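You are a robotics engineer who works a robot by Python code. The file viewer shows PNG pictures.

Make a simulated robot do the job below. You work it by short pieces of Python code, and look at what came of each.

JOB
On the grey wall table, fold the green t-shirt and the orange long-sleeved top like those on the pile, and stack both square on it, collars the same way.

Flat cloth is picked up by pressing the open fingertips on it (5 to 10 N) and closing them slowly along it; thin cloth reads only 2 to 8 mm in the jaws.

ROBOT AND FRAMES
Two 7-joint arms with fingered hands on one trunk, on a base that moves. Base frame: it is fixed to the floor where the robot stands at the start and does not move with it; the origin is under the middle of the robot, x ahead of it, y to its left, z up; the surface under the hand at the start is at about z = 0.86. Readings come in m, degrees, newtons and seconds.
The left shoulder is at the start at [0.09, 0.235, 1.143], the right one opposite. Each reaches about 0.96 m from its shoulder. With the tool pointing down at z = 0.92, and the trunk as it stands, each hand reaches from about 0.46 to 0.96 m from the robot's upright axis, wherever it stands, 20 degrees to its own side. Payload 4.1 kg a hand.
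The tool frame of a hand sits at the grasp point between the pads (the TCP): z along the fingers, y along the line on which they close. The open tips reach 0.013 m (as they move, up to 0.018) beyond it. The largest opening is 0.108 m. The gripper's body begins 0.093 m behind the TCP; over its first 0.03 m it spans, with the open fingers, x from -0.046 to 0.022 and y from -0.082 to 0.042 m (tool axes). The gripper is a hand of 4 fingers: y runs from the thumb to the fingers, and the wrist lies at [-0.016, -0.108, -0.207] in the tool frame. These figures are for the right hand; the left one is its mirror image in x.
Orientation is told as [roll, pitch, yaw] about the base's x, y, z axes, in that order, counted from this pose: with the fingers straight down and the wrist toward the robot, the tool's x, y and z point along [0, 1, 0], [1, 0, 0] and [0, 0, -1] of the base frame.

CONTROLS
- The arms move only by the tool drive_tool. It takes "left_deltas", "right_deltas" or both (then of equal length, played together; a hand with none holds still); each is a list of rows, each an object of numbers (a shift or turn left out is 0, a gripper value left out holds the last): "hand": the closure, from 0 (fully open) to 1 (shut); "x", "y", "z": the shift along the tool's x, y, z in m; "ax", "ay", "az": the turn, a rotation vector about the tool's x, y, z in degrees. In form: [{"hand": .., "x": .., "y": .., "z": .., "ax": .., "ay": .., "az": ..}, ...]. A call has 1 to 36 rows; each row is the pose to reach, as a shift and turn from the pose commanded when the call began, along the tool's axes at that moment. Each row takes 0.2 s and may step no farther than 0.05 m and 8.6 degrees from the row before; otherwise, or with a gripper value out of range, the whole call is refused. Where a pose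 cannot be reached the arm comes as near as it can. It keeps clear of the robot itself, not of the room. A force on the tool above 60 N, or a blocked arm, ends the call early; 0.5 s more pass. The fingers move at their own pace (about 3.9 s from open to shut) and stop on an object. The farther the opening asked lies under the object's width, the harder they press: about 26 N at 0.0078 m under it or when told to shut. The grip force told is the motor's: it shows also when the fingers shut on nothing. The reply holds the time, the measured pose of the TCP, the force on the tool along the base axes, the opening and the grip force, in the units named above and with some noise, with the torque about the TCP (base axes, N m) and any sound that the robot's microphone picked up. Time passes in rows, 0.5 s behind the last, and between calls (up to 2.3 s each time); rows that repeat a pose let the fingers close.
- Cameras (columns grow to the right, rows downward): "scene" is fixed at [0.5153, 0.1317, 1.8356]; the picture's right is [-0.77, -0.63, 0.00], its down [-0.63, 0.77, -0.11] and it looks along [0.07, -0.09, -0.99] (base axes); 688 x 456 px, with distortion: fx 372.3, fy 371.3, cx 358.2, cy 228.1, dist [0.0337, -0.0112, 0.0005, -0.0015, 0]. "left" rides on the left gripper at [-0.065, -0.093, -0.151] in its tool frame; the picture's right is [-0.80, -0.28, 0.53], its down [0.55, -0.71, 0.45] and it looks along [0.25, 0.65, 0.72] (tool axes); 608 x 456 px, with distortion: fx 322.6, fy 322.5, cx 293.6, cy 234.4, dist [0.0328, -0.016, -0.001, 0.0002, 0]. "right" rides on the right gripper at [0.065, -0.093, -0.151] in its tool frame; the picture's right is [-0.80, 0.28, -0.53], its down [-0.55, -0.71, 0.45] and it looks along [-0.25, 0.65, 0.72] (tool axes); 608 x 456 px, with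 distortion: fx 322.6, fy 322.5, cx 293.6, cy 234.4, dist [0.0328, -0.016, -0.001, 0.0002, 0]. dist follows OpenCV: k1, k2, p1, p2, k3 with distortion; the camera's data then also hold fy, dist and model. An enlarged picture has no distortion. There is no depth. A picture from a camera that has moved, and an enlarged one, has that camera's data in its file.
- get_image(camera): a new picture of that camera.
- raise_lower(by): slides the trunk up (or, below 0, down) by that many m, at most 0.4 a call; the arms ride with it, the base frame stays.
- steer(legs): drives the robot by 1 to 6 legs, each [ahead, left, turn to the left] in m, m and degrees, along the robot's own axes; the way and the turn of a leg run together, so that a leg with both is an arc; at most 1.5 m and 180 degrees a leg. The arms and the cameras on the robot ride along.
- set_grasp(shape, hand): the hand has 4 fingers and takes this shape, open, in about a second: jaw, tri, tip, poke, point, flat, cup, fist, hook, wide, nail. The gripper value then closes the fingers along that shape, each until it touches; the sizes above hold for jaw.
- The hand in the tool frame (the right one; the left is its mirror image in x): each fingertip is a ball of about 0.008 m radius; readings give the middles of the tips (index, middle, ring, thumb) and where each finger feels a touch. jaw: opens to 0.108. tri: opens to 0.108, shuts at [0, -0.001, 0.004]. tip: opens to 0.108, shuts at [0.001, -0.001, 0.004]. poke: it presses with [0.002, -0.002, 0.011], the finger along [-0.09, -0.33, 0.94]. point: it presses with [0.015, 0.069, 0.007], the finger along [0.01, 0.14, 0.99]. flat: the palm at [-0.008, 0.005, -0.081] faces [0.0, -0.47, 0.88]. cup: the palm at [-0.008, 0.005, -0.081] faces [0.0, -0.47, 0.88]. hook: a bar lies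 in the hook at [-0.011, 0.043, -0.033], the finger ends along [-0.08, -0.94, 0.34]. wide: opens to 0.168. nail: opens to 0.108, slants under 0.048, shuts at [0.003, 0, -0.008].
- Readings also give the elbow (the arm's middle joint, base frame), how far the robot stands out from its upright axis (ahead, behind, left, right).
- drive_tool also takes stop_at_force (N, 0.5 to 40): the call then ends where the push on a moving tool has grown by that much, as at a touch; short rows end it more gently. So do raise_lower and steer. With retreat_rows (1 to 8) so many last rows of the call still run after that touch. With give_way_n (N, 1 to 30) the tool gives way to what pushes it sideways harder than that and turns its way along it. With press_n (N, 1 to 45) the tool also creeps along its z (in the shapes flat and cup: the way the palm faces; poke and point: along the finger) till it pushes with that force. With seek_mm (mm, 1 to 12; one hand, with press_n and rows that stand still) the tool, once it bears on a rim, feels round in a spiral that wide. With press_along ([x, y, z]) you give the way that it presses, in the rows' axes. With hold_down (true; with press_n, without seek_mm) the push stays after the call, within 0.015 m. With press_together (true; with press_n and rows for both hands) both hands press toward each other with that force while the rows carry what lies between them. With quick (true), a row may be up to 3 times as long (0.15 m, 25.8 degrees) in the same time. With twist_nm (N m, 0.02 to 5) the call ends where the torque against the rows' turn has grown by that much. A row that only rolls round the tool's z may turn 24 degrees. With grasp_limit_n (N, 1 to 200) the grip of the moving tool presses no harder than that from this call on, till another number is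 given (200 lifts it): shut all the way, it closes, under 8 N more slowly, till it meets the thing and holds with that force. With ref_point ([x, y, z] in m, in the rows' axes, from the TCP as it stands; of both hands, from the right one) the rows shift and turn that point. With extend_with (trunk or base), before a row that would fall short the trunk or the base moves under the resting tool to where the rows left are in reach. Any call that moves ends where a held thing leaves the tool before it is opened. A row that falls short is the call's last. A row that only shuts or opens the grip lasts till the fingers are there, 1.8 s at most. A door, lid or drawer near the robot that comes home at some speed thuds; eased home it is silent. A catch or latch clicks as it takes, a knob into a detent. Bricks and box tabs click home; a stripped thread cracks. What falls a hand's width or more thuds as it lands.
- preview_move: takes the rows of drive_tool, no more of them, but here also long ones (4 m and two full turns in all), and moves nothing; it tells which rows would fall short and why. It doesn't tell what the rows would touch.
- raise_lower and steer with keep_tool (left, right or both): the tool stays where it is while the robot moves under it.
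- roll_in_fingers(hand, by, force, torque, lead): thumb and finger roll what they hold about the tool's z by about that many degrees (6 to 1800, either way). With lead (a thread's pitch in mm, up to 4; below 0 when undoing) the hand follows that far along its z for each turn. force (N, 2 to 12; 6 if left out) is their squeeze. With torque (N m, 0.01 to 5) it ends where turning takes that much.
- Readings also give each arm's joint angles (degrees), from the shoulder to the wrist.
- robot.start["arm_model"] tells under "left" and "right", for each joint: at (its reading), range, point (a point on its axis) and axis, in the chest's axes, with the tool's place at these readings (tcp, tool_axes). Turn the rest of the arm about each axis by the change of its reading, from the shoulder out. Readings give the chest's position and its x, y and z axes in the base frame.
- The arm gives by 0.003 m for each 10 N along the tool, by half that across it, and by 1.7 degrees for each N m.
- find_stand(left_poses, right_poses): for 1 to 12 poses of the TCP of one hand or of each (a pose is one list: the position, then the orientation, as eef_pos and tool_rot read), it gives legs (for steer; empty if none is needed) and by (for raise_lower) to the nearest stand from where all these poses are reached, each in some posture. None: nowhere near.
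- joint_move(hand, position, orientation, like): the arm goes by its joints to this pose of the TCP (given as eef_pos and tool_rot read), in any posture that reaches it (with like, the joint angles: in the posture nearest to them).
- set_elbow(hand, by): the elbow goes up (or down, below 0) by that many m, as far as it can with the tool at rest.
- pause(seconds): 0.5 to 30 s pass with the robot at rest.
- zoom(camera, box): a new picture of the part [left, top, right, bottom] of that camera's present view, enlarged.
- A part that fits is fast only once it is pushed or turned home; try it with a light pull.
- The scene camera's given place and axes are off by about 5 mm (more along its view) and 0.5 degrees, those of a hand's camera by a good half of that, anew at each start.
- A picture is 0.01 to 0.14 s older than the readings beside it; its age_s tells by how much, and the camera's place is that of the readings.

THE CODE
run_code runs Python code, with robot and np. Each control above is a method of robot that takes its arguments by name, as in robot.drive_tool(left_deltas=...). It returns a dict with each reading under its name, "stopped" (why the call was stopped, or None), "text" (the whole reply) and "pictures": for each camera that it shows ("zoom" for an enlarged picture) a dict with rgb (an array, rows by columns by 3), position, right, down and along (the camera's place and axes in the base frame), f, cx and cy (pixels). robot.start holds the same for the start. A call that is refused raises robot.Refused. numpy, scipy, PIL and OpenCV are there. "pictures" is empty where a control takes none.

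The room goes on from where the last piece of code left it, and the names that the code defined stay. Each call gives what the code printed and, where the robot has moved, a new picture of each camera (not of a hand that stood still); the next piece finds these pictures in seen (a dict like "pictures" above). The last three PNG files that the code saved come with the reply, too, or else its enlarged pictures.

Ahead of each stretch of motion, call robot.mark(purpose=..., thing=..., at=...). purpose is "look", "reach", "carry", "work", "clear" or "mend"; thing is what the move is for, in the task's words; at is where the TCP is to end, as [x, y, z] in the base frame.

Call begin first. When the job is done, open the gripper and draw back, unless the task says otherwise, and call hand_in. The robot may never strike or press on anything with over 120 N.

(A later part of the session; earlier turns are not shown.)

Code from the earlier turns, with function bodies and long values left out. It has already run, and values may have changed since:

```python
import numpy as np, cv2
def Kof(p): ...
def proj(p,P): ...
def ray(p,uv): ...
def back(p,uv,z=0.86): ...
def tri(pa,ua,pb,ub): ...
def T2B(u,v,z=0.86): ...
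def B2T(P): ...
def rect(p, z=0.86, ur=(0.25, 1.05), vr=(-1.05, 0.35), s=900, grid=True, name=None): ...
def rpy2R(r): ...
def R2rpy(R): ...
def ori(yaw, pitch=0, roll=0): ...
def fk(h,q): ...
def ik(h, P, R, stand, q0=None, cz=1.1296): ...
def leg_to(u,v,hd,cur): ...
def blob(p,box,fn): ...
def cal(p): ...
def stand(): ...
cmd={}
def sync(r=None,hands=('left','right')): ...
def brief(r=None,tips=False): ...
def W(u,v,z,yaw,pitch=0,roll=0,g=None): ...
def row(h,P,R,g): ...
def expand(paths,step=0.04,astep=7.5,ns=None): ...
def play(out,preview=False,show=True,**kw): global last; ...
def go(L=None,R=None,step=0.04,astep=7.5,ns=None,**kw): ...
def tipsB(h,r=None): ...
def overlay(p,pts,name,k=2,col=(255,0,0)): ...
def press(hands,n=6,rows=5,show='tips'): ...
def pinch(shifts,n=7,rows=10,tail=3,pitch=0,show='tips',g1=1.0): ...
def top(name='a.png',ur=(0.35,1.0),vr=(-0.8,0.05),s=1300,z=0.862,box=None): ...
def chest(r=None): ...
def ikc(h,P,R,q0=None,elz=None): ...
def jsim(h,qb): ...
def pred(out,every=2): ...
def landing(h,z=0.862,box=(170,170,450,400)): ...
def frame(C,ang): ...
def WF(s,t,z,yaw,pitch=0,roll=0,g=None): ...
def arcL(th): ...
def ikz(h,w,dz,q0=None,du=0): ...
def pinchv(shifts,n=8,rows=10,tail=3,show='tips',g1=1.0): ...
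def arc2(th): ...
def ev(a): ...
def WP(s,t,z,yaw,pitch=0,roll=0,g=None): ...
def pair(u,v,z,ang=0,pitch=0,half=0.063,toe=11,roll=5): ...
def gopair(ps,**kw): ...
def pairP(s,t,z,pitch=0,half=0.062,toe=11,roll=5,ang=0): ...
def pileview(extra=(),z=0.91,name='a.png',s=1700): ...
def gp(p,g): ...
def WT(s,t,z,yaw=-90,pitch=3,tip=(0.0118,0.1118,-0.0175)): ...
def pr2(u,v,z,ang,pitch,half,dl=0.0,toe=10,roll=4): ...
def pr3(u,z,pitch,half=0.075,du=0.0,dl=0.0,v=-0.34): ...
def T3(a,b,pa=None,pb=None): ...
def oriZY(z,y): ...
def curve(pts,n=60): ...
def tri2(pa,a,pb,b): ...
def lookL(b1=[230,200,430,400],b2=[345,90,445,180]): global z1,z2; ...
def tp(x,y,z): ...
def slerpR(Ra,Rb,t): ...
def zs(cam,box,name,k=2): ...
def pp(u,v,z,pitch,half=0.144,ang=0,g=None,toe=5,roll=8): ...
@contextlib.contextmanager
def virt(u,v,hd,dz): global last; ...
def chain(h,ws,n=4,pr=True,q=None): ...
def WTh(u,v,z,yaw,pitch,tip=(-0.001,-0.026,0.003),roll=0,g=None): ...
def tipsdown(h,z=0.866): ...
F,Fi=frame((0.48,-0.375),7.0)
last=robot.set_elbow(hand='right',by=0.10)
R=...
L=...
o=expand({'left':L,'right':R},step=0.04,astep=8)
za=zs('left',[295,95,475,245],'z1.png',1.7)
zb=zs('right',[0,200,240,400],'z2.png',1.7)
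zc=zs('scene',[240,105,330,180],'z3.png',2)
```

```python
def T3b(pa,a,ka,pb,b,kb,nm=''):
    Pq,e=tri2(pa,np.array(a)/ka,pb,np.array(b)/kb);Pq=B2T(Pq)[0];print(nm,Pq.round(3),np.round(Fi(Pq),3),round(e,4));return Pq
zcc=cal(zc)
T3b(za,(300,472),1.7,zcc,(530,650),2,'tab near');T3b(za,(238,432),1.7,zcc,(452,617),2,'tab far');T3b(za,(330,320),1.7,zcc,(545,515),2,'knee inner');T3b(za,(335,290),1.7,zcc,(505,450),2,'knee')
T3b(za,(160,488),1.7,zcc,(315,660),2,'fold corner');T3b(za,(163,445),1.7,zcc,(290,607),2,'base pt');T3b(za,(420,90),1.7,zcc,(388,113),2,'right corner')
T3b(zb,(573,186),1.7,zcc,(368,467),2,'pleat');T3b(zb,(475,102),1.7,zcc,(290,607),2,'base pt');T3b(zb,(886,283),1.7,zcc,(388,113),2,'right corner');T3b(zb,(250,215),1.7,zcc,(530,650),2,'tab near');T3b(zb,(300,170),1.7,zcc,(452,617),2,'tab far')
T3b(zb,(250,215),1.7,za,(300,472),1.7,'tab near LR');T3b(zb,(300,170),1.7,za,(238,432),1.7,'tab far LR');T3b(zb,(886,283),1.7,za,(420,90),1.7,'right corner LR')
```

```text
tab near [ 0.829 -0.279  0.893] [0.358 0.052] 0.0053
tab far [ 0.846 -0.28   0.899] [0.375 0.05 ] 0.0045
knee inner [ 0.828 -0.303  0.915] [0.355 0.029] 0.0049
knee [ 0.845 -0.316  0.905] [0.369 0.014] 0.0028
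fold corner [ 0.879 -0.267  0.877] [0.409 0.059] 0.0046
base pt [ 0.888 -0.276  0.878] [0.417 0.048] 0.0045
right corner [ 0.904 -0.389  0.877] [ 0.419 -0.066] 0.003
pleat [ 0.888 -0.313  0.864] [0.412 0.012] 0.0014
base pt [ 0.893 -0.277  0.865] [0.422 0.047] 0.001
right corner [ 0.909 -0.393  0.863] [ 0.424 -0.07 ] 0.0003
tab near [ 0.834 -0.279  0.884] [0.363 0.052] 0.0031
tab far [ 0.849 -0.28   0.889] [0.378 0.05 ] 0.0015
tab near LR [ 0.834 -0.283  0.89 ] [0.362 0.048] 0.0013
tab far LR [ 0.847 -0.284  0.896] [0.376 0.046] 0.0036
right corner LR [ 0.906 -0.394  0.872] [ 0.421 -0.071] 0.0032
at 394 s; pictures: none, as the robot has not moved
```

```python
q=np.array(last['right_joint angles'],float)
for ez in np.arange(1.35,1.09,-0.03):
    q,e,er,el=ikc('right',*cmd['right'],q0=q,elz=ez);print(q.round(0),round(e,3),round(er,1),el.round(2))
tg=W(0.80,-0.47,0.985,25,3,5)
q1,e,er,el=ikc('right',tg[0],tg[1],q0=[60,50,-60,95,50,-55,60],elz=1.14);print(q1.round(0),e,el)
```

```text
[ 116.   51. -146.   85.   15.   12.  147.] 0.0 0.0 [ 0.49 -0.69  1.34]
[ 112.   54. -138.   80.  -11.   16.  168.] 0.0 0.0 [ 0.49 -0.71  1.32]
[ 111.   54. -136.   79.  -15.   17.  171.] 0.0 0.0 [ 0.49 -0.71  1.32]
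[ 111.   54. -136.   79.  -15.   17.  171.] 0.0 0.0 [ 0.49 -0.71  1.32]
[ 111.   54. -136.   79.  -15.   17.  171.] 0.0 0.0 [ 0.49 -0.71  1.32]
[ 111.   54. -136.   79.  -15.   17.  171.] 0.0 0.0 [ 0.49 -0.71  1.32]
[ 111.   54. -136.   79.  -15.   17.  171.] 0.0 0.0 [ 0.49 -0.71  1.32]
[ 111.   54. -136.   79.  -15.   17.  171.] 0.0 0.0 [ 0.49 -0.71  1.32]
[ 111.   54. -136.   79.  -15.   17.  171.] 0.0 0.0 [ 0.49 -0.71  1.32]
[ 69.  60. -61. 107.  65. -60.  45.] 1.450968465751811e-07 [ 0.4733409  -0.79930561  1.13985593]
at 394 s; pictures: none, as the robot has not moved
```

```python
for tg in [W(0.80,-0.47,0.985,25,3,5),W(0.80,-0.45,0.98,60,3,0),W(0.76,-0.45,0.99,60,-10,0)]:
    q1,e,er,el=ikc('right',tg[0],tg[1],q0=[60,50,-60,95,60,-55,30],elz=1.16);print(q1.round(0),round(e,4),el.round(2))
    jsim('right',q1)
```

```text
[ 73.  62. -66. 107.  67. -56.  46.] 0.0 [ 0.47 -0.8   1.16]
0.0 tcp [ 0.852 -0.472  0.989] el [ 0.489 -0.691  1.348] wr [ 0.76 -0.57  1.18]
0.12 tcp [ 0.861 -0.437  0.986] el [ 0.497 -0.703  1.321] wr [ 0.76 -0.55  1.16]
0.25 tcp [ 0.867 -0.415  0.985] el [ 0.502 -0.716  1.295] wr [ 0.75 -0.53  1.15]
0.38 tcp [ 0.87  -0.405  0.986] el [ 0.504 -0.729  1.27 ] wr [ 0.74 -0.52  1.15]
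0.5 tcp [ 0.868 -0.405  0.986] el [ 0.503 -0.743  1.245] wr [ 0.74 -0.51  1.15]
0.62 tcp [ 0.86  -0.414  0.985] el [ 0.499 -0.757  1.222] wr [ 0.73 -0.52  1.15]
0.75 tcp [ 0.846 -0.428  0.984] el [ 0.493 -0.771  1.2  ] wr [ 0.72 -0.52  1.16]
0.88 tcp [ 0.826 -0.447  0.983] el [ 0.484 -0.786  1.179] wr [ 0.72 -0.53  1.17]
1.0 tcp [ 0.8   -0.47   0.985] el [ 0.472 -0.801  1.159] wr [ 0.71 -0.55  1.18]
[ 74.  58. -63.  97.  94. -55.  -5.] 0.0 [ 0.49 -0.78  1.16]
0.0 tcp [ 0.852 -0.472  0.989] el [ 0.489 -0.691  1.348] wr [ 0.76 -0.57  1.18]
0.12 tcp [ 0.872 -0.437  0.995] el [ 0.498 -0.7    1.322] wr [ 0.76 -0.55  1.17]
0.25 tcp [ 0.887 -0.419  0.999] el [ 0.505 -0.709  1.297] wr [ 0.77 -0.53  1.16]
0.38 tcp [ 0.896 -0.415  0.999] el [ 0.508 -0.719  1.272] wr [ 0.77 -0.52  1.16]
0.5 tcp [ 0.894 -0.418  0.994] el [ 0.51  -0.73   1.248] wr [ 0.77 -0.52  1.16]
0.62 tcp [ 0.883 -0.426  0.986] el [ 0.508 -0.741  1.224] wr [ 0.77 -0.52  1.16]
0.75 tcp [ 0.862 -0.434  0.979] el [ 0.505 -0.753  1.202] wr [ 0.76 -0.53  1.17]
0.88 tcp [ 0.833 -0.442  0.976] el [ 0.498 -0.766  1.18 ] wr [ 0.76 -0.54  1.17]
1.0 tcp [ 0.8  -0.45  0.98] el [ 0.49  -0.779  1.159] wr [ 0.75 -0.56  1.18]
[ 76.  55. -59. 100.  90. -72.   2.] 0.0 [ 0.5  -0.76  1.16]
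0.0 tcp [ 0.852 -0.472  0.989] el [ 0.489 -0.691  1.348] wr [ 0.76 -0.57  1.18]
0.12 tcp [ 0.875 -0.433  0.997] el [ 0.499 -0.697  1.323] wr [ 0.76 -0.54  1.17]
0.25 tcp [ 0.891 -0.412  1.003] el [ 0.507 -0.704  1.298] wr [ 0.76 -0.52  1.17]
0.38 tcp [ 0.896 -0.406  1.003] el [ 0.512 -0.712  1.274] wr [ 0.76 -0.5   1.17]
0.5 tcp [ 0.89  -0.408  0.998] el [ 0.514 -0.72   1.25 ] wr [ 0.76 -0.49  1.17]
0.62 tcp [ 0.87  -0.415  0.99 ] el [ 0.515 -0.729  1.227] wr [ 0.75 -0.49  1.18]
0.75 tcp [ 0.84  -0.425  0.984] el [ 0.513 -0.74   1.204] wr [ 0.75 -0.49  1.19]
0.88 tcp [ 0.802 -0.436  0.983] el [ 0.508 -0.751  1.181] wr [ 0.75 -0.5   1.2 ]
1.0 tcp [ 0.76 -0.45  0.99] el [ 0.501 -0.763  1.16 ] wr [ 0.74 -0.52  1.21]
at 394 s; pictures: none, as the robot has not moved
```

```python
tg=W(0.79,-0.47,0.985,22,3,5)
q1,e,er,el=ikc('right',tg[0],tg[1],q0=[60,50,-60,95,60,-55,30],elz=1.16)
robot.mark(purpose='reach',thing='green t-shirt',at=tg[0].tolist())
last=robot.joint_move(hand='right',position=tg[0].tolist(),orientation=R2rpy(tg[1]).tolist(),like=q1.tolist());sync();brief()
L=[W(0.78,-0.24,0.975,-5,2,0,0.72),W(0.840,-0.289,0.932,5,0,0,0.75)]
o=expand({'left':L},step=0.04);pred(o,3)
robot.mark(purpose='mend',thing='green t-shirt',at=L[-1][0].tolist())
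play(o)
za=zs('left',[220,200,440,400],'z1.png',1.5);overlay(za,tipsdown('left',0.89),'z1.png',k=2)
zb=zs('right',[0,120,280,330],'z2.png',1.5);overlay(zb,tipsdown('left',0.89),'z2.png',k=2)
```

```text
t 397.2 stopped: None
left uvz [ 0.699  -0.1769  0.9864] rpy [  0.   -3.7 -22.1] F [-1.3  0.8 -0.6] w 0.0339 gf 0.1 q [72, 62, -67, 128, 54, -68, 64] el [0.43 0.19 1.16]
right uvz [ 0.7906 -0.4693  0.9845] rpy [ 5.  -3.  21.8] F [ 0.4 -1.1  0. ] w 0.0327 gf 0.1 q [71, 62, -64, 111, 63, -59, 52] el [ 0.47 -0.81  1.15]
left 0 [ 0.726 -0.198  0.983] [ 74.  56. -68. 121.  52. -71.  68.] 0.0 [0.46 0.16 1.15]
left 3 [ 0.8   -0.256  0.961] [ 79.  40. -72. 102.  49. -78.  78.] 0.0 [0.52 0.06 1.14]
left 5 [ 0.84  -0.289  0.932] [ 80.  30. -74.  87.  49. -78.  80.] 0.0 [0.54 0.   1.12]
t 398.8 stopped: None
left uvz [ 0.8406 -0.2893  0.9322] rpy [0.2 0.1 5.1] F [-1.1 -1.2  0.6] w 0.0265 gf 0.0 q [80, 31, -74, 88, 48, -79, 80] el [0.54 0.   1.12]
right uvz [ 0.7905 -0.4706  0.9843] rpy [ 5.1 -3.1 21.8] F [ 0.4 -0.7 -0.2] w 0.0327 gf 0.0 q [71, 62, -64, 111, 62, -59, 52] el [ 0.47 -0.81  1.15]
["left joints allow a turn about the tool's z of: [110.0, -80.0]"]
at 399 s; pictures: scene, right, left, z1.png, z2.png
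```

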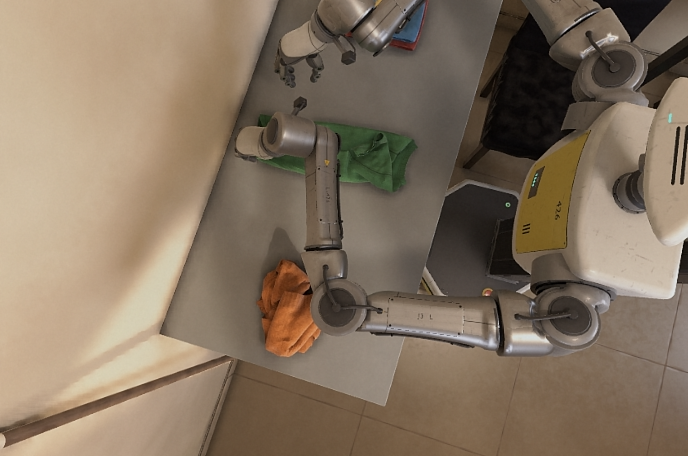

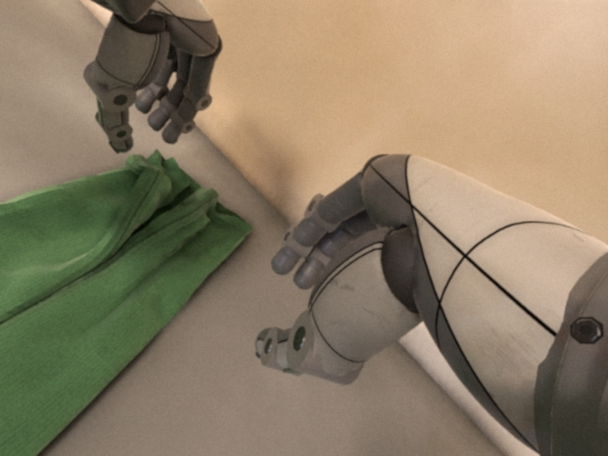

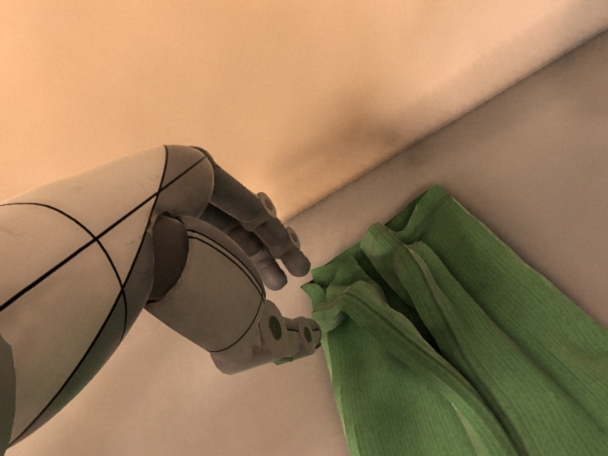

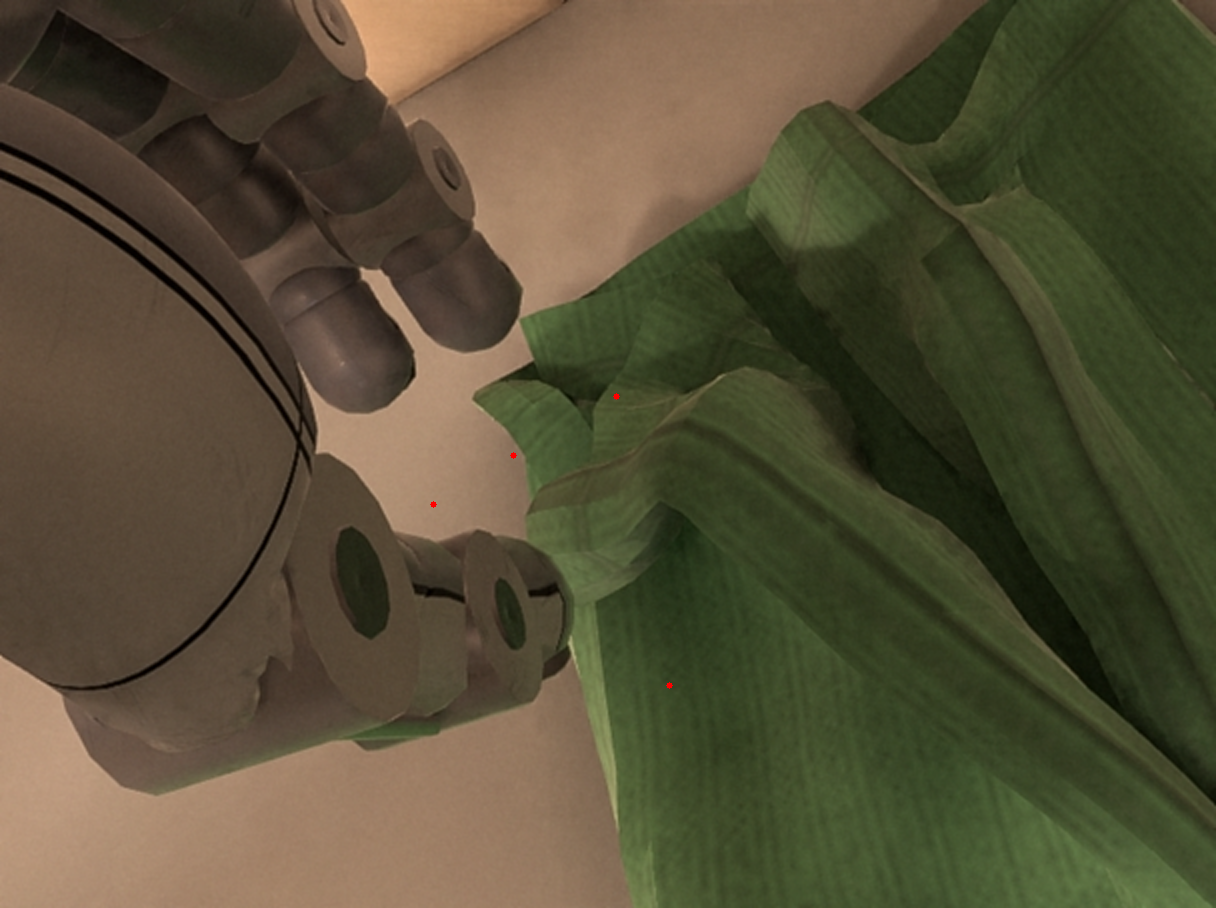

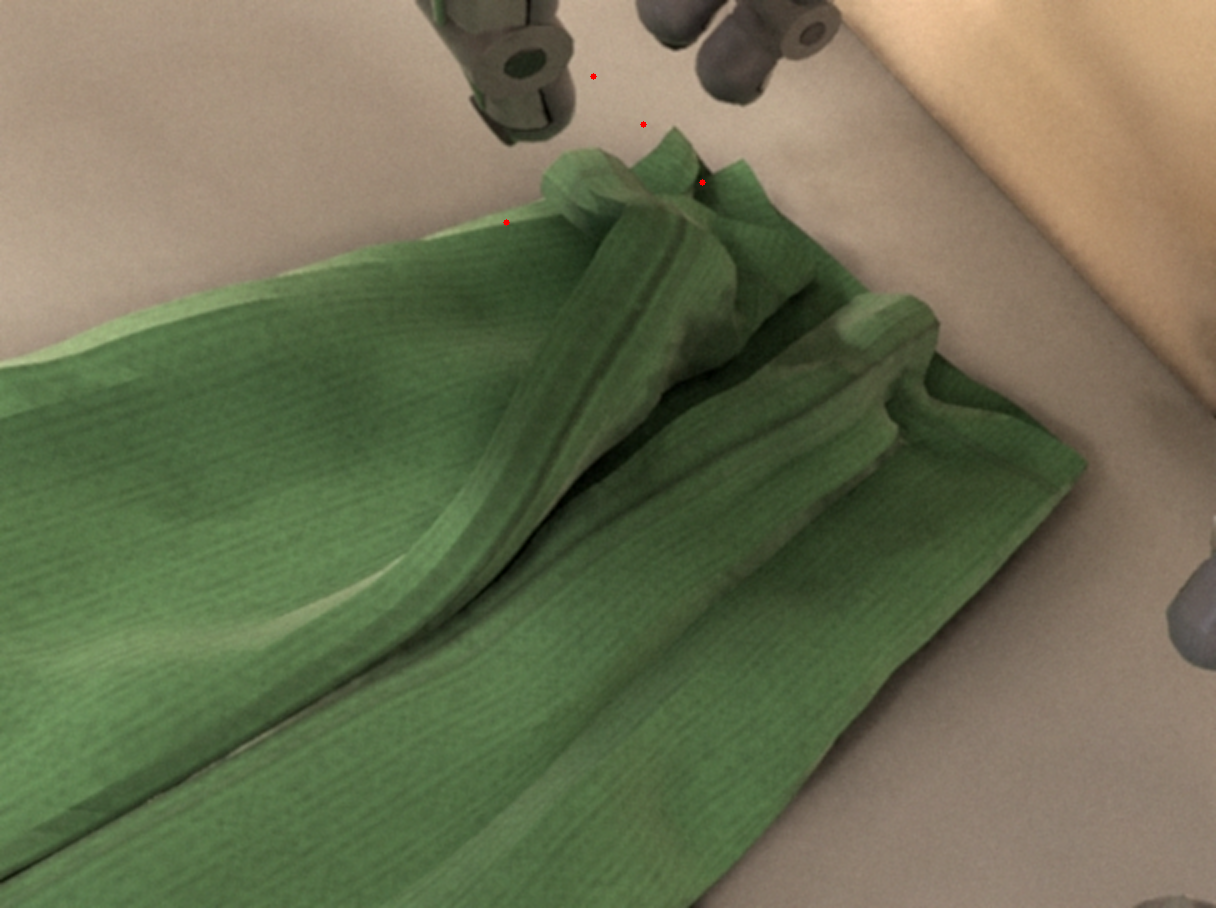

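```python
L=[W(0.840,-0.289,0.908,5,0,0,0.75),W(0.840,-0.289,0.892,5,0,0,0.75)]
o=expand({'left':L},step=0.025)
o['left']+=[W(0.840+0.004*i/6,-0.289,0.892,5,0,0,0.75+0.25*i/6) for i in range(1,7)]
o['left']+=[o['left'][-1]]*3
play(o,show='tips')
za=zs('left',[220,200,440,400],'z1.png',1.5);zb=zs('right',[0,120,280,330],'z2.png',1.5)
```

```text
t 402.5 stopped: None
left uvz [ 0.8443 -0.2887  0.8919] rpy [ 0.1 -0.1  5.1] F [ 0.3 -0.5  0.7] w 0.0023 gf 26.2 q [77, 29, -75, 86, 45, -76, 81] el [ 0.53 -0.    1.1 ]
   tips [[-0.0112, 0.014, 0.0054], [0.0112, 0.0006, 0.0004], [0.027, 0.0033, 0.0006], [-0.0029, 0.0016, -0.0013]] {}
right uvz [ 0.7902 -0.4703  0.9846] rpy [ 5.1 -3.1 21.8] F [ 0.4 -0.9  0.1] w 0.0327 gf 0.1 q [71, 62, -64, 111, 63, -59, 52] el [ 0.47 -0.81  1.15]
   tips [[0.0081, 0.0256, 0.0045], [-0.0105, 0.025, 0.0042], [-0.027, 0.0252, 0.0001], [-0.0016, -0.0256, 0.0029]] {}
["left joints allow a turn about the tool's z of: [100.0, -70.0]"]
at 402 s; pictures: scene, left, z1.png, z2.png
```

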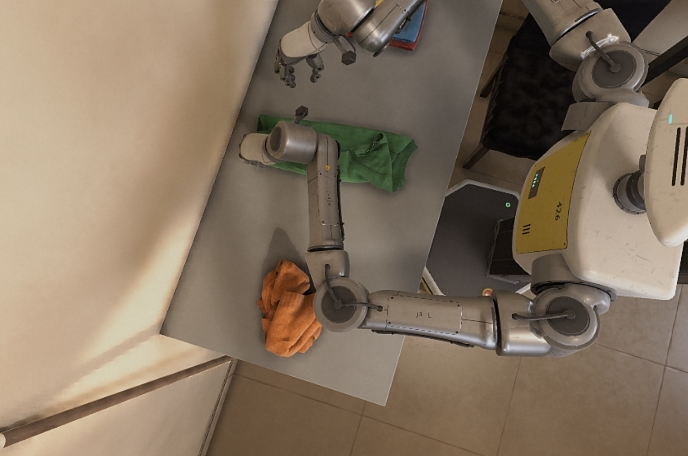

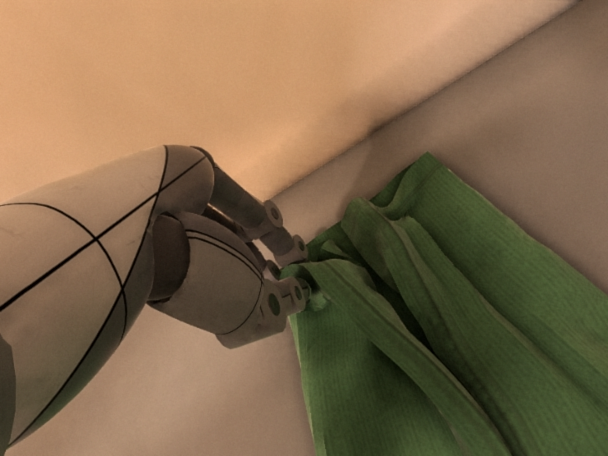

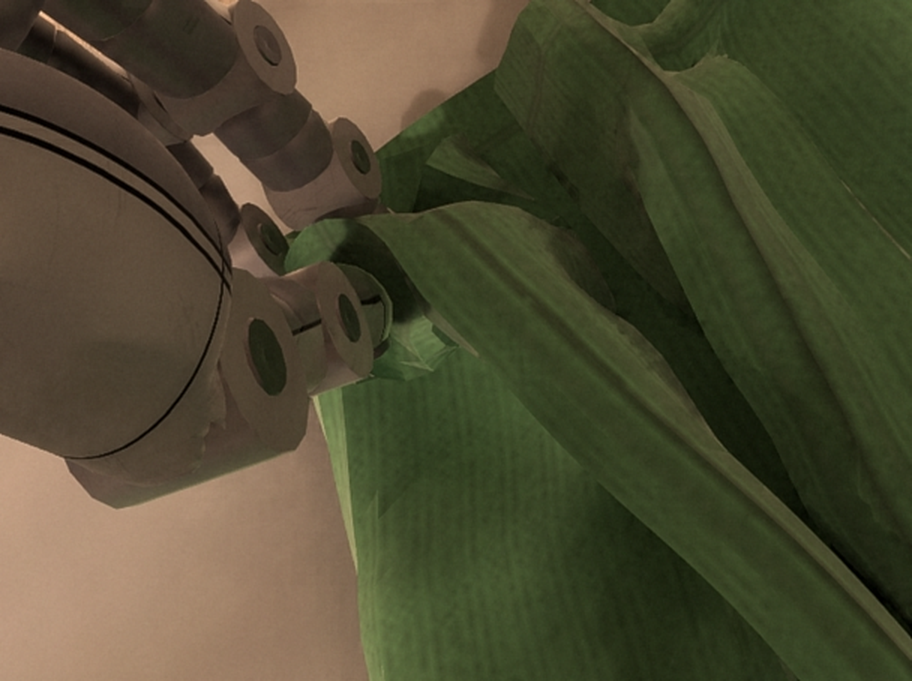

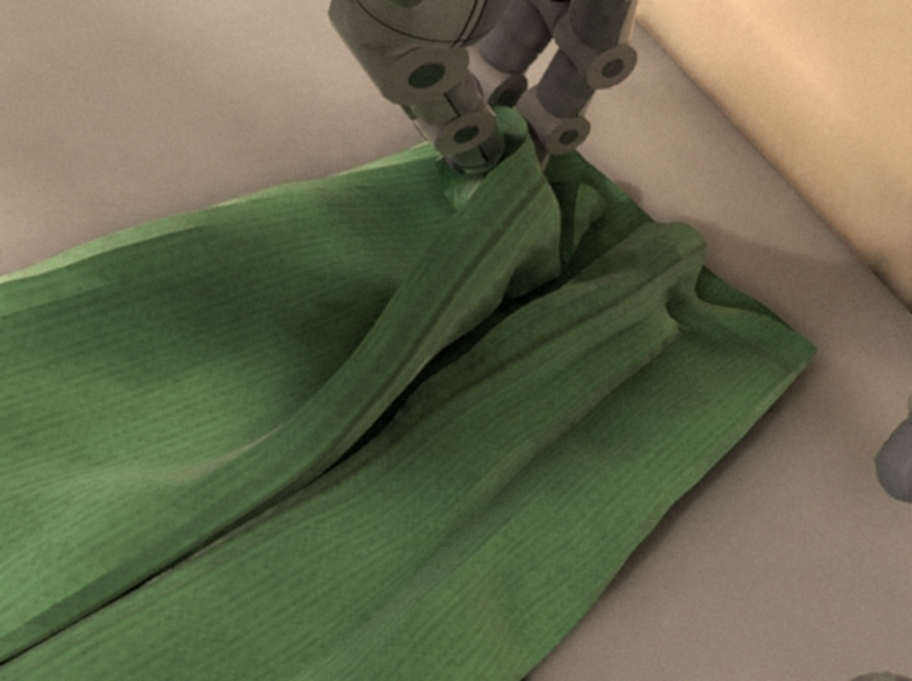

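```python
L=[WF(0.382,0.056,0.915,-12,0),WF(0.394,0.085,0.932,-38,2),WF(0.402,0.112,0.928,-62,8),WF(0.403,0.120,0.920,-72,12)]
o=expand({'left':L},step=0.02,astep=7);pred(o,4)
robot.mark(purpose='mend',thing='green t-shirt',at=L[-1][0].tolist())
play(o)
za=zs('left',[220,150,560,400],'z1.png',1.5);zb=zs('right',[0,60,280,330],'z2.png',1.5)
top('a.png',ur=(0.40,0.96),vr=(-0.55,-0.10),s=1700)
```

```text
left 0 [ 0.847 -0.284  0.9  ] [ 77.  31. -75.  86.  47. -72.  74.] 0.0 [0.53 0.01 1.1 ]
left 4 [ 0.857 -0.258  0.924] [ 77.  38. -72.  86.  59. -57.  44.] 0.0 [0.52 0.05 1.12]
left 8 [ 0.863 -0.229  0.93 ] [ 74.  40. -63.  80.  81. -52.   1.] 0.0 [0.51 0.07 1.11]
left 12 [ 0.865 -0.207  0.92 ] [ 69.  36. -48.  66. 101. -62. -42.] 0.0 [0.51 0.06 1.08]
t 405.6 stopped: None
left uvz [ 0.8656 -0.2063  0.9205] rpy [  0.2 -12.  -72. ] F [-1.3 -2.3 -0.1] w 0.0 gf 25.3 q [72, 40, -56, 68, 108, -57, -42] el [0.51 0.07 1.1 ]
right uvz [ 0.7904 -0.4698  0.9845] rpy [ 5.  -3.1 21.8] F [ 0.5 -1.2 -0.4] w 0.0327 gf 0.2 q [71, 62, -64, 111, 62, -59, 52] el [ 0.47 -0.81  1.15]
["left joints allow a turn about the tool's z of: [30.0, -180.0]"]
at 406 s; pictures: scene, left, z1.png, z2.png, a.png
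```

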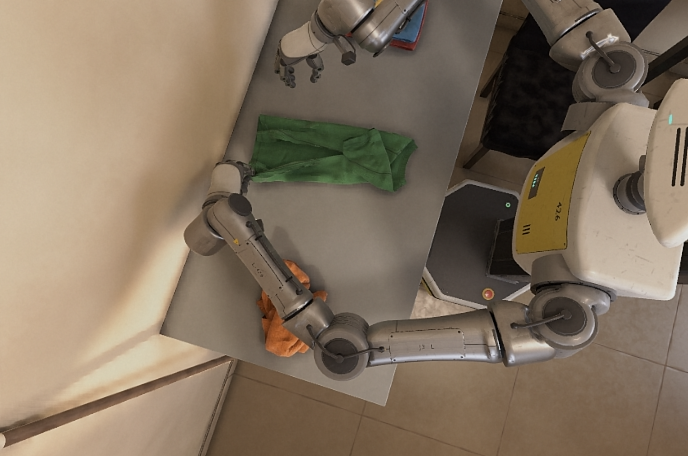

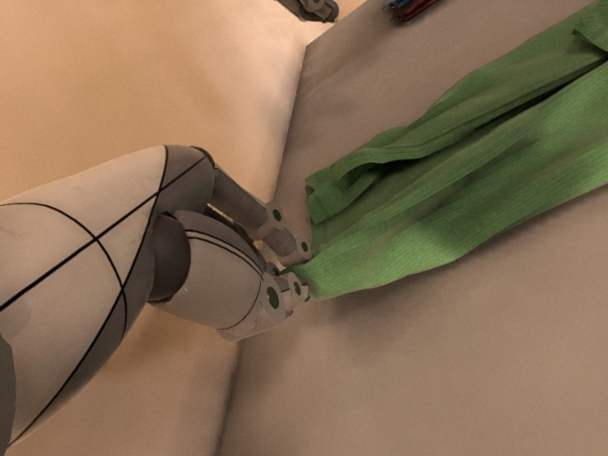

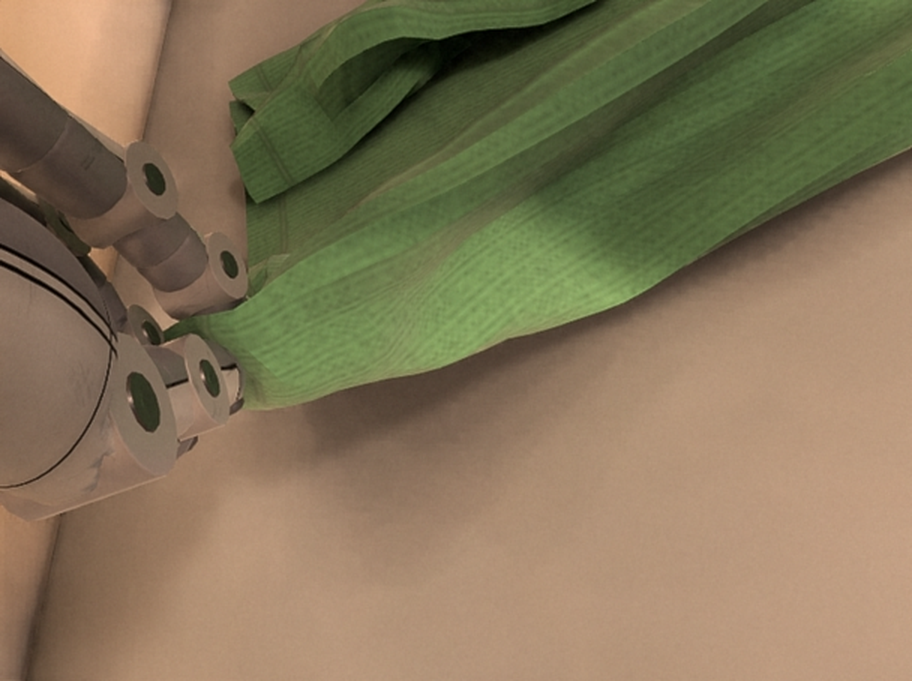

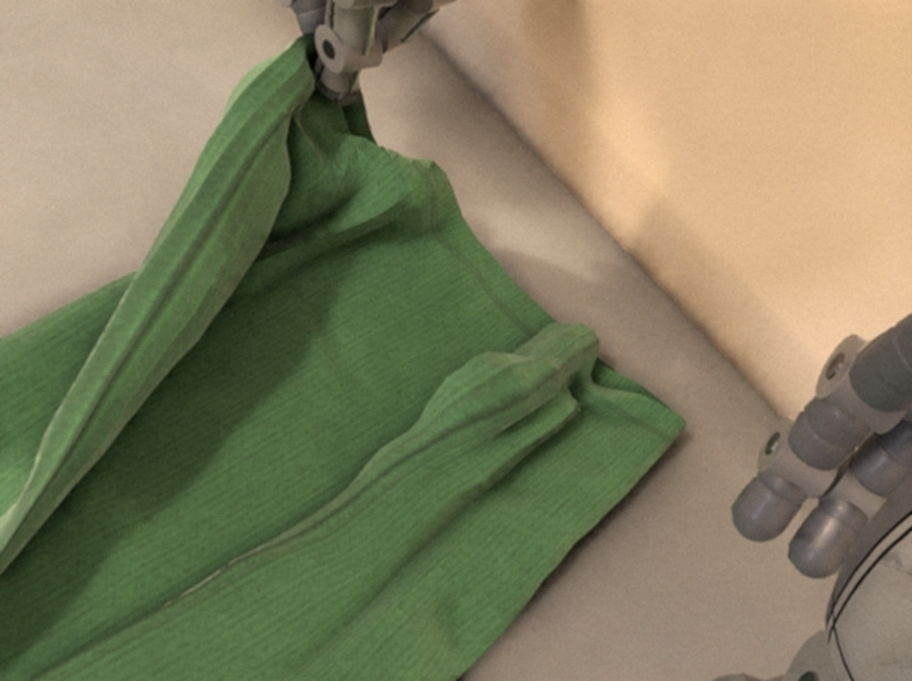

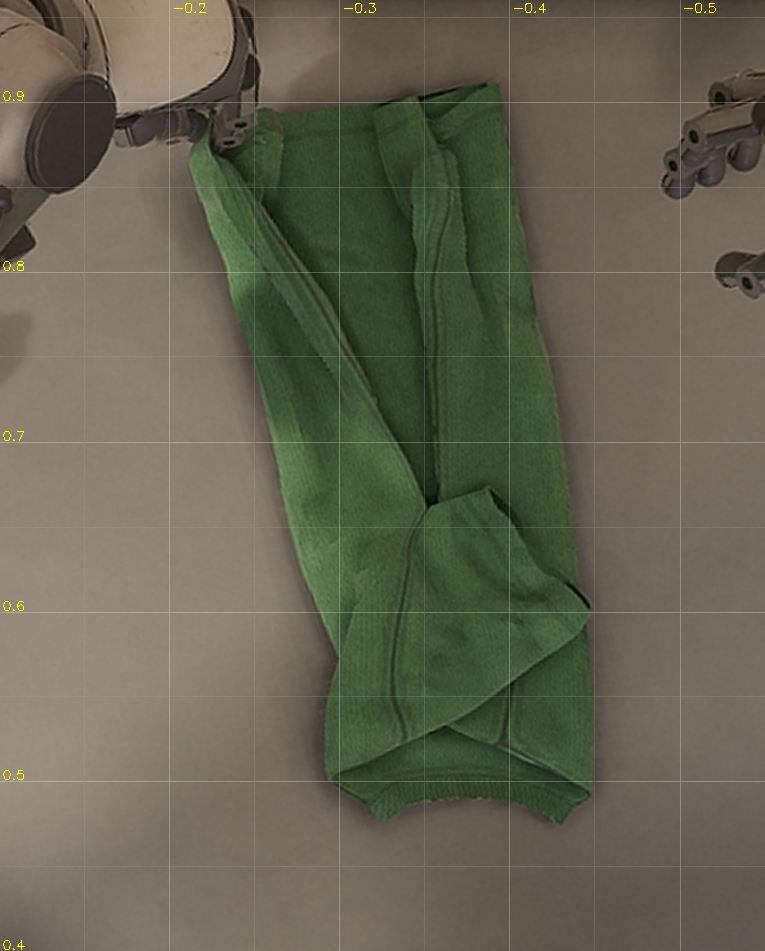

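```python
L=[WF(0.404,0.140,0.903,-76,12),WF(0.404,0.148,0.893,-78,10),WF(0.404,0.136,0.912,-80,3),WF(0.404,0.110,0.928,-82,-6),WF(0.404,0.080,0.926,-83,-14),WF(0.404,0.056,0.910,-83,-20),WF(0.404,0.042,0.893,-83,-22)]
o=expand({'left':L},step=0.02,astep=7);pred(o,3)
robot.mark(purpose='work',thing='green t-shirt',at=L[-1][0].tolist())
play(o)
za=zs('left',[220,150,560,400],'z1.png',1.5);zb=zs('right',[0,60,280,330],'z2.png',1.5)
top('a.png',ur=(0.40,0.96),vr=(-0.55,-0.10),s=1700)
```

```text
left 0 [ 0.865 -0.197  0.912] [ 72.  38. -54.  63. 110. -60. -48.] 0.0 [0.51 0.06 1.1 ]
left 3 [ 0.864 -0.185  0.903] [ 75.  35. -56.  56. 109. -68. -54.] 0.0 [0.52 0.04 1.11]
left 6 [ 0.868 -0.217  0.928] [ 83.  28. -62.  48. 104. -75. -51.] 0.0 [ 0.54 -0.02  1.14]
left 9 [ 0.873 -0.258  0.918] [ 90.   9. -57.  21.  91. -82. -58.] 0.0 [ 0.54 -0.15  1.16]
left 12 [ 0.876 -0.284  0.893] [ 90.   6. -63.  21.  91. -79. -55.] 0.007 [ 0.54 -0.18  1.14]
t 409.3 stopped: None
left uvz [ 0.8772 -0.2602  0.9171] rpy [  0.4  17.5 -82.6] F [ 1.  -0.2 -0.4] w 0.0 gf 26.1 q [91, 11, -65, 23, 98, -80, -56] el [ 0.54 -0.15  1.16]
right uvz [ 0.7902 -0.4702  0.9846] rpy [ 5.1 -3.1 21.8] F [ 0.6 -1.8 -0.4] w 0.0327 gf 0.1 q [71, 62, -64, 111, 62, -59, 52] el [ 0.47 -0.81  1.15]
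['left hand out of reach, approached as far as the arm can: row 11 (row 11: the arm is stretched; short by 0.013 m and 3.0 degrees)', "left joints allow a turn about the tool's z of: [0.0, 0.0]"]
at 409 s; pictures: scene, left, z1.png, z2.png, a.png
```

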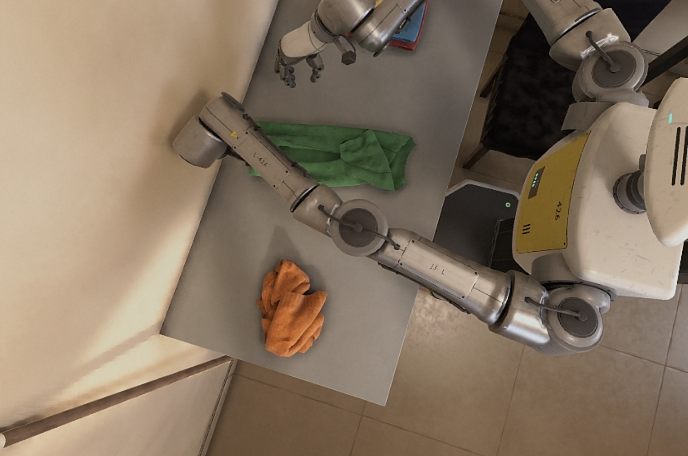

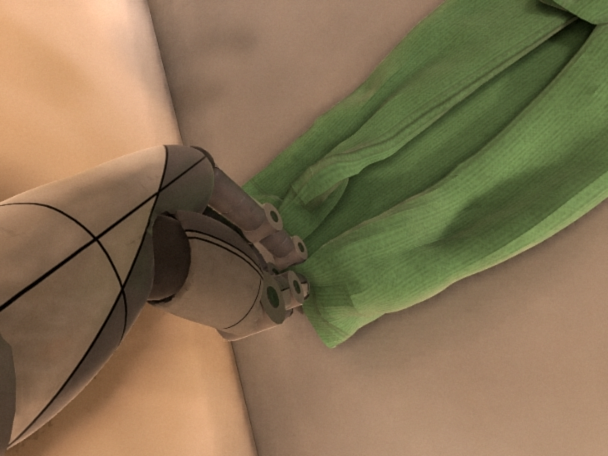

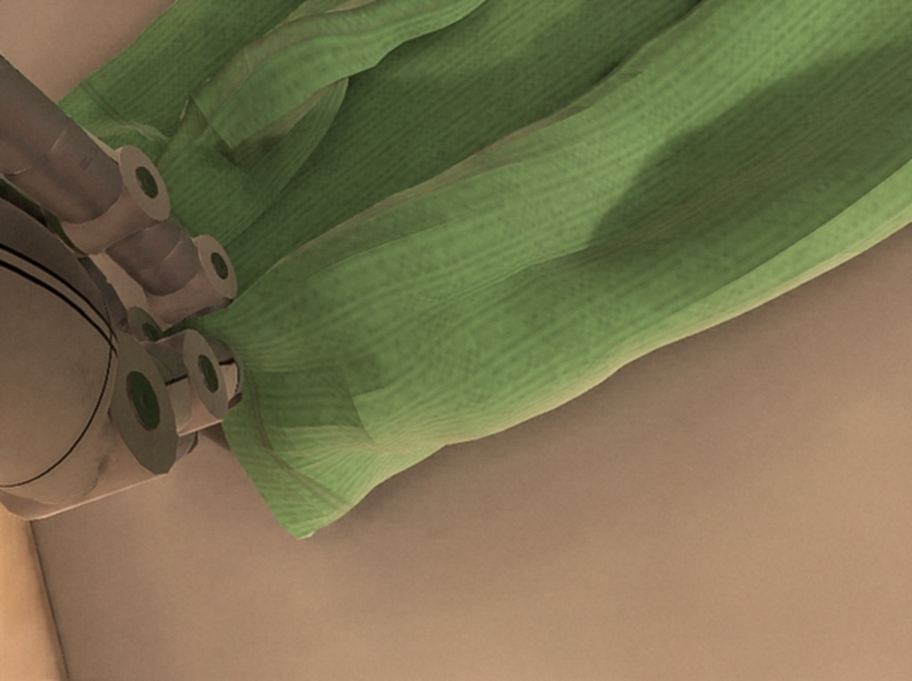

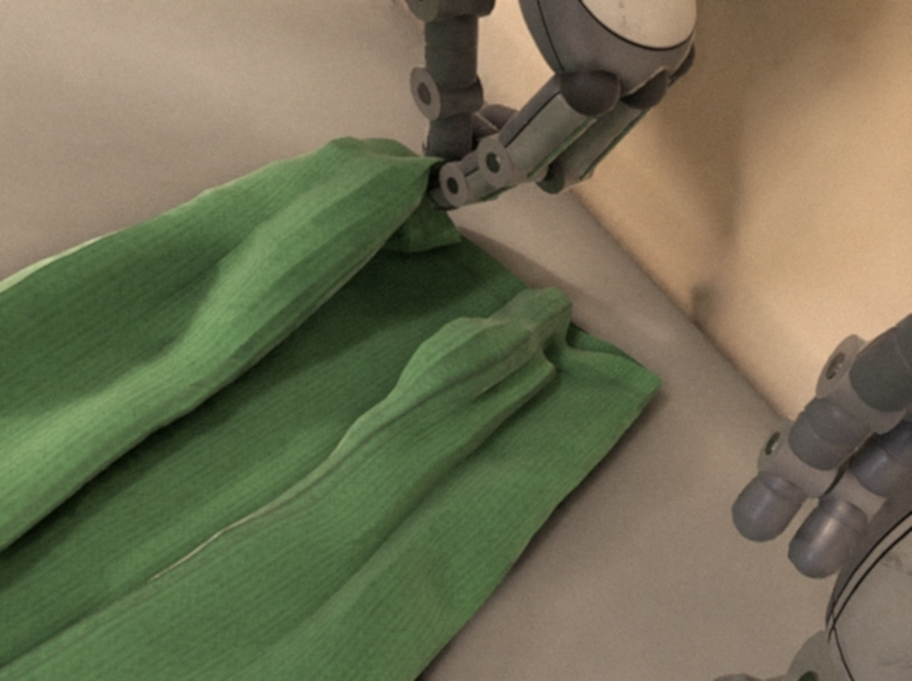

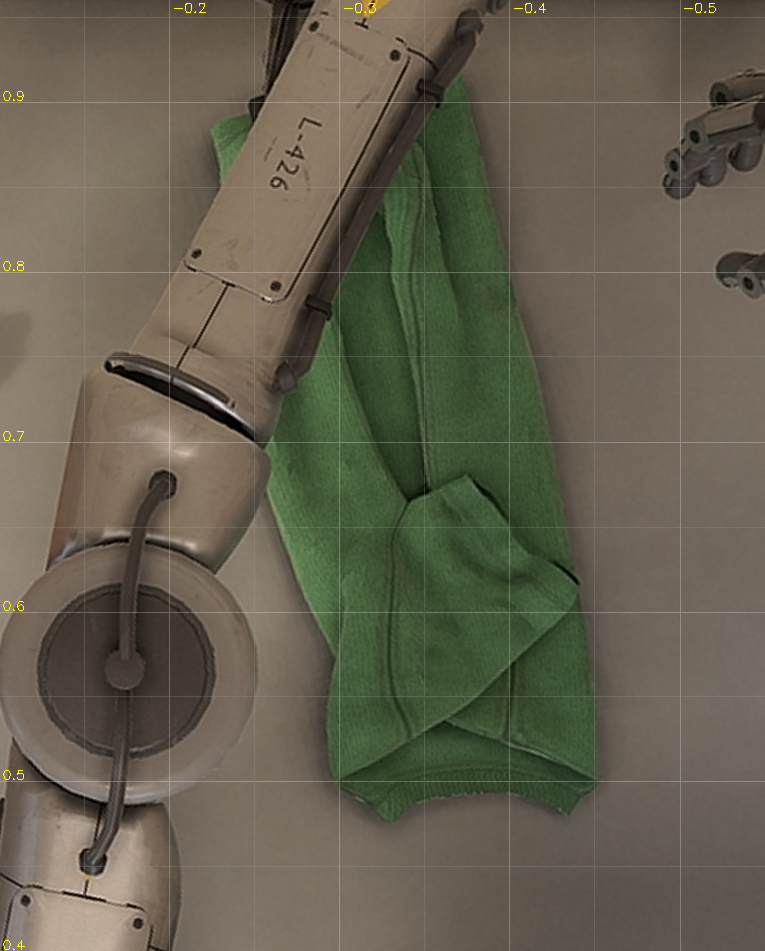

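```python
sync()
L=[W(0.874,-0.260,0.900,-78,-10),W(0.872,-0.263,0.885,-76,-6),W(0.872,-0.265,0.884,-76,-4,0,0.88),W(0.872,-0.270,0.885,-75,-2,0,0.78),W(0.873,-0.280,0.887,-74,0,0,0.72),W(0.873,-0.290,0.892,-73,2,0,0.70),W(0.868,-0.292,0.92,-68,3,0,0.70),W(0.83,-0.22,0.97,-45,4,0,0.70),W(0.78,-0.14,0.99,-25,4,0,0.70)]
o=expand({'left':L},step=0.04,astep=8);pred(o,3)
robot.mark(purpose='clear',thing='green t-shirt',at=L[-1][0].tolist())
play(o)
top('a.png',ur=(0.40,0.96),vr=(-0.55,-0.10),s=1700)
```

```text
left 0 [ 0.876 -0.26   0.909] [ 88.  15. -65.  32.  99. -77. -51.] 0.0 [ 0.55 -0.11  1.15]
left 3 [ 0.872 -0.265  0.884] [ 80.  23. -62.  48. 100. -67. -43.] 0.0 [ 0.55 -0.04  1.12]
left 6 [ 0.873 -0.29   0.892] [ 79.  25. -61.  54. 100. -61. -38.] 0.0 [ 0.54 -0.03  1.11]
left 9 [ 0.843 -0.244  0.953] [ 74.  40. -59.  85.  80. -57.   2.] 0.0 [0.51 0.07 1.11]
left 12 [ 0.797 -0.167  0.983] [ 67.  53. -55. 105.  63. -64.  33.] 0.0 [0.47 0.15 1.11]
left 13 [ 0.78 -0.14  0.99] [ 66.  56. -54. 110.  60. -67.  41.] 0.0 [0.45 0.17 1.11]
t 412.6 stopped: None
left uvz [ 0.7746 -0.1384  0.9907] rpy [ -0.   -4.2 -24.7] F [ 1.7 -1.   0. ] w 0.0284 gf 0.0 q [70, 60, -61, 112, 61, -62, 46] el [0.44 0.18 1.14]
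right uvz [ 0.7899 -0.4692  0.9849] rpy [ 5.  -3.1 21.8] F [-0.  -1.2 -0.2] w 0.0327 gf 0.0 q [71, 62, -64, 111, 62, -59, 52] el [ 0.47 -0.81  1.15]
["left joints allow a turn about the tool's z of: [190.0, -140.0]"]
at 413 s; pictures: scene, left, a.png
```

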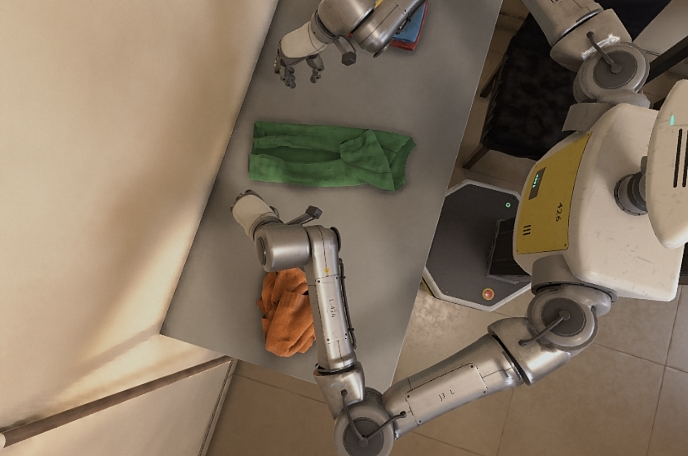

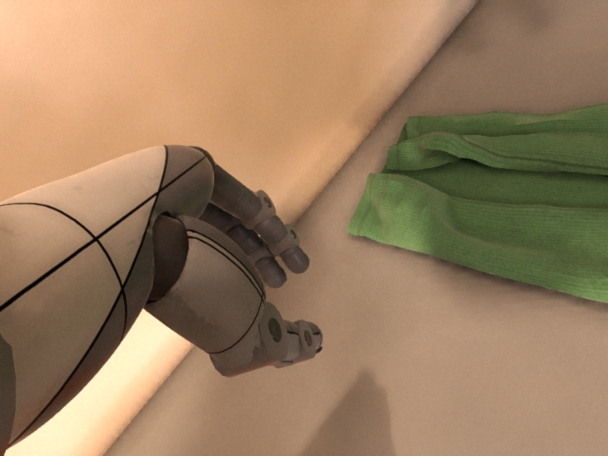

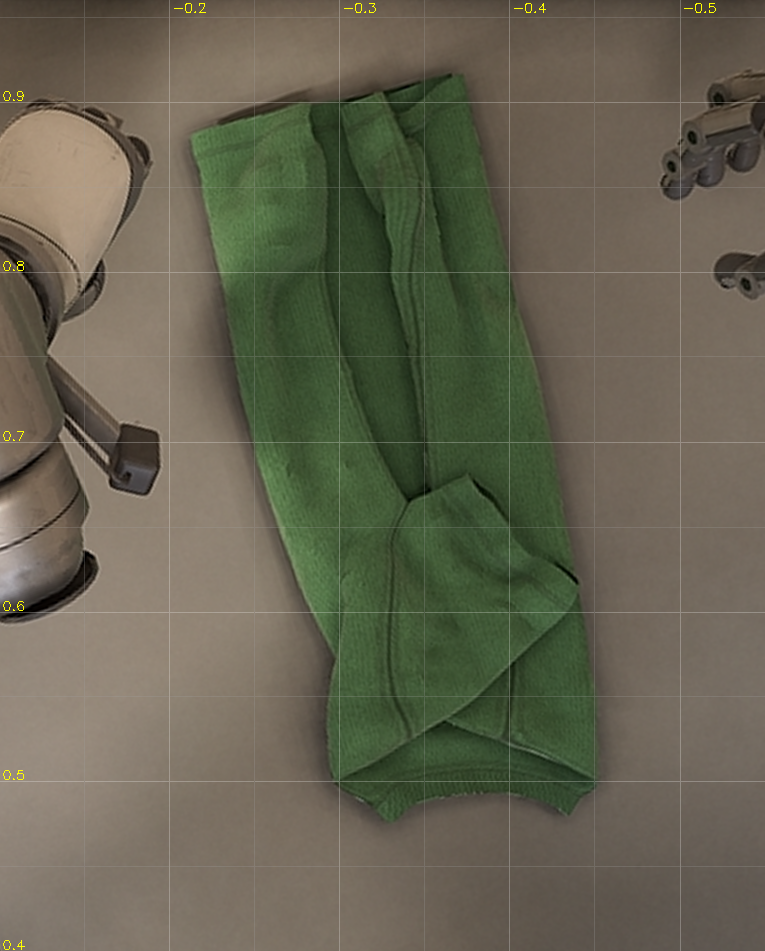

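```python
zc=zs('scene',[325,120,425,200],'z3.png',2)
```

```text
at 413 s; pictures: z3.png
```

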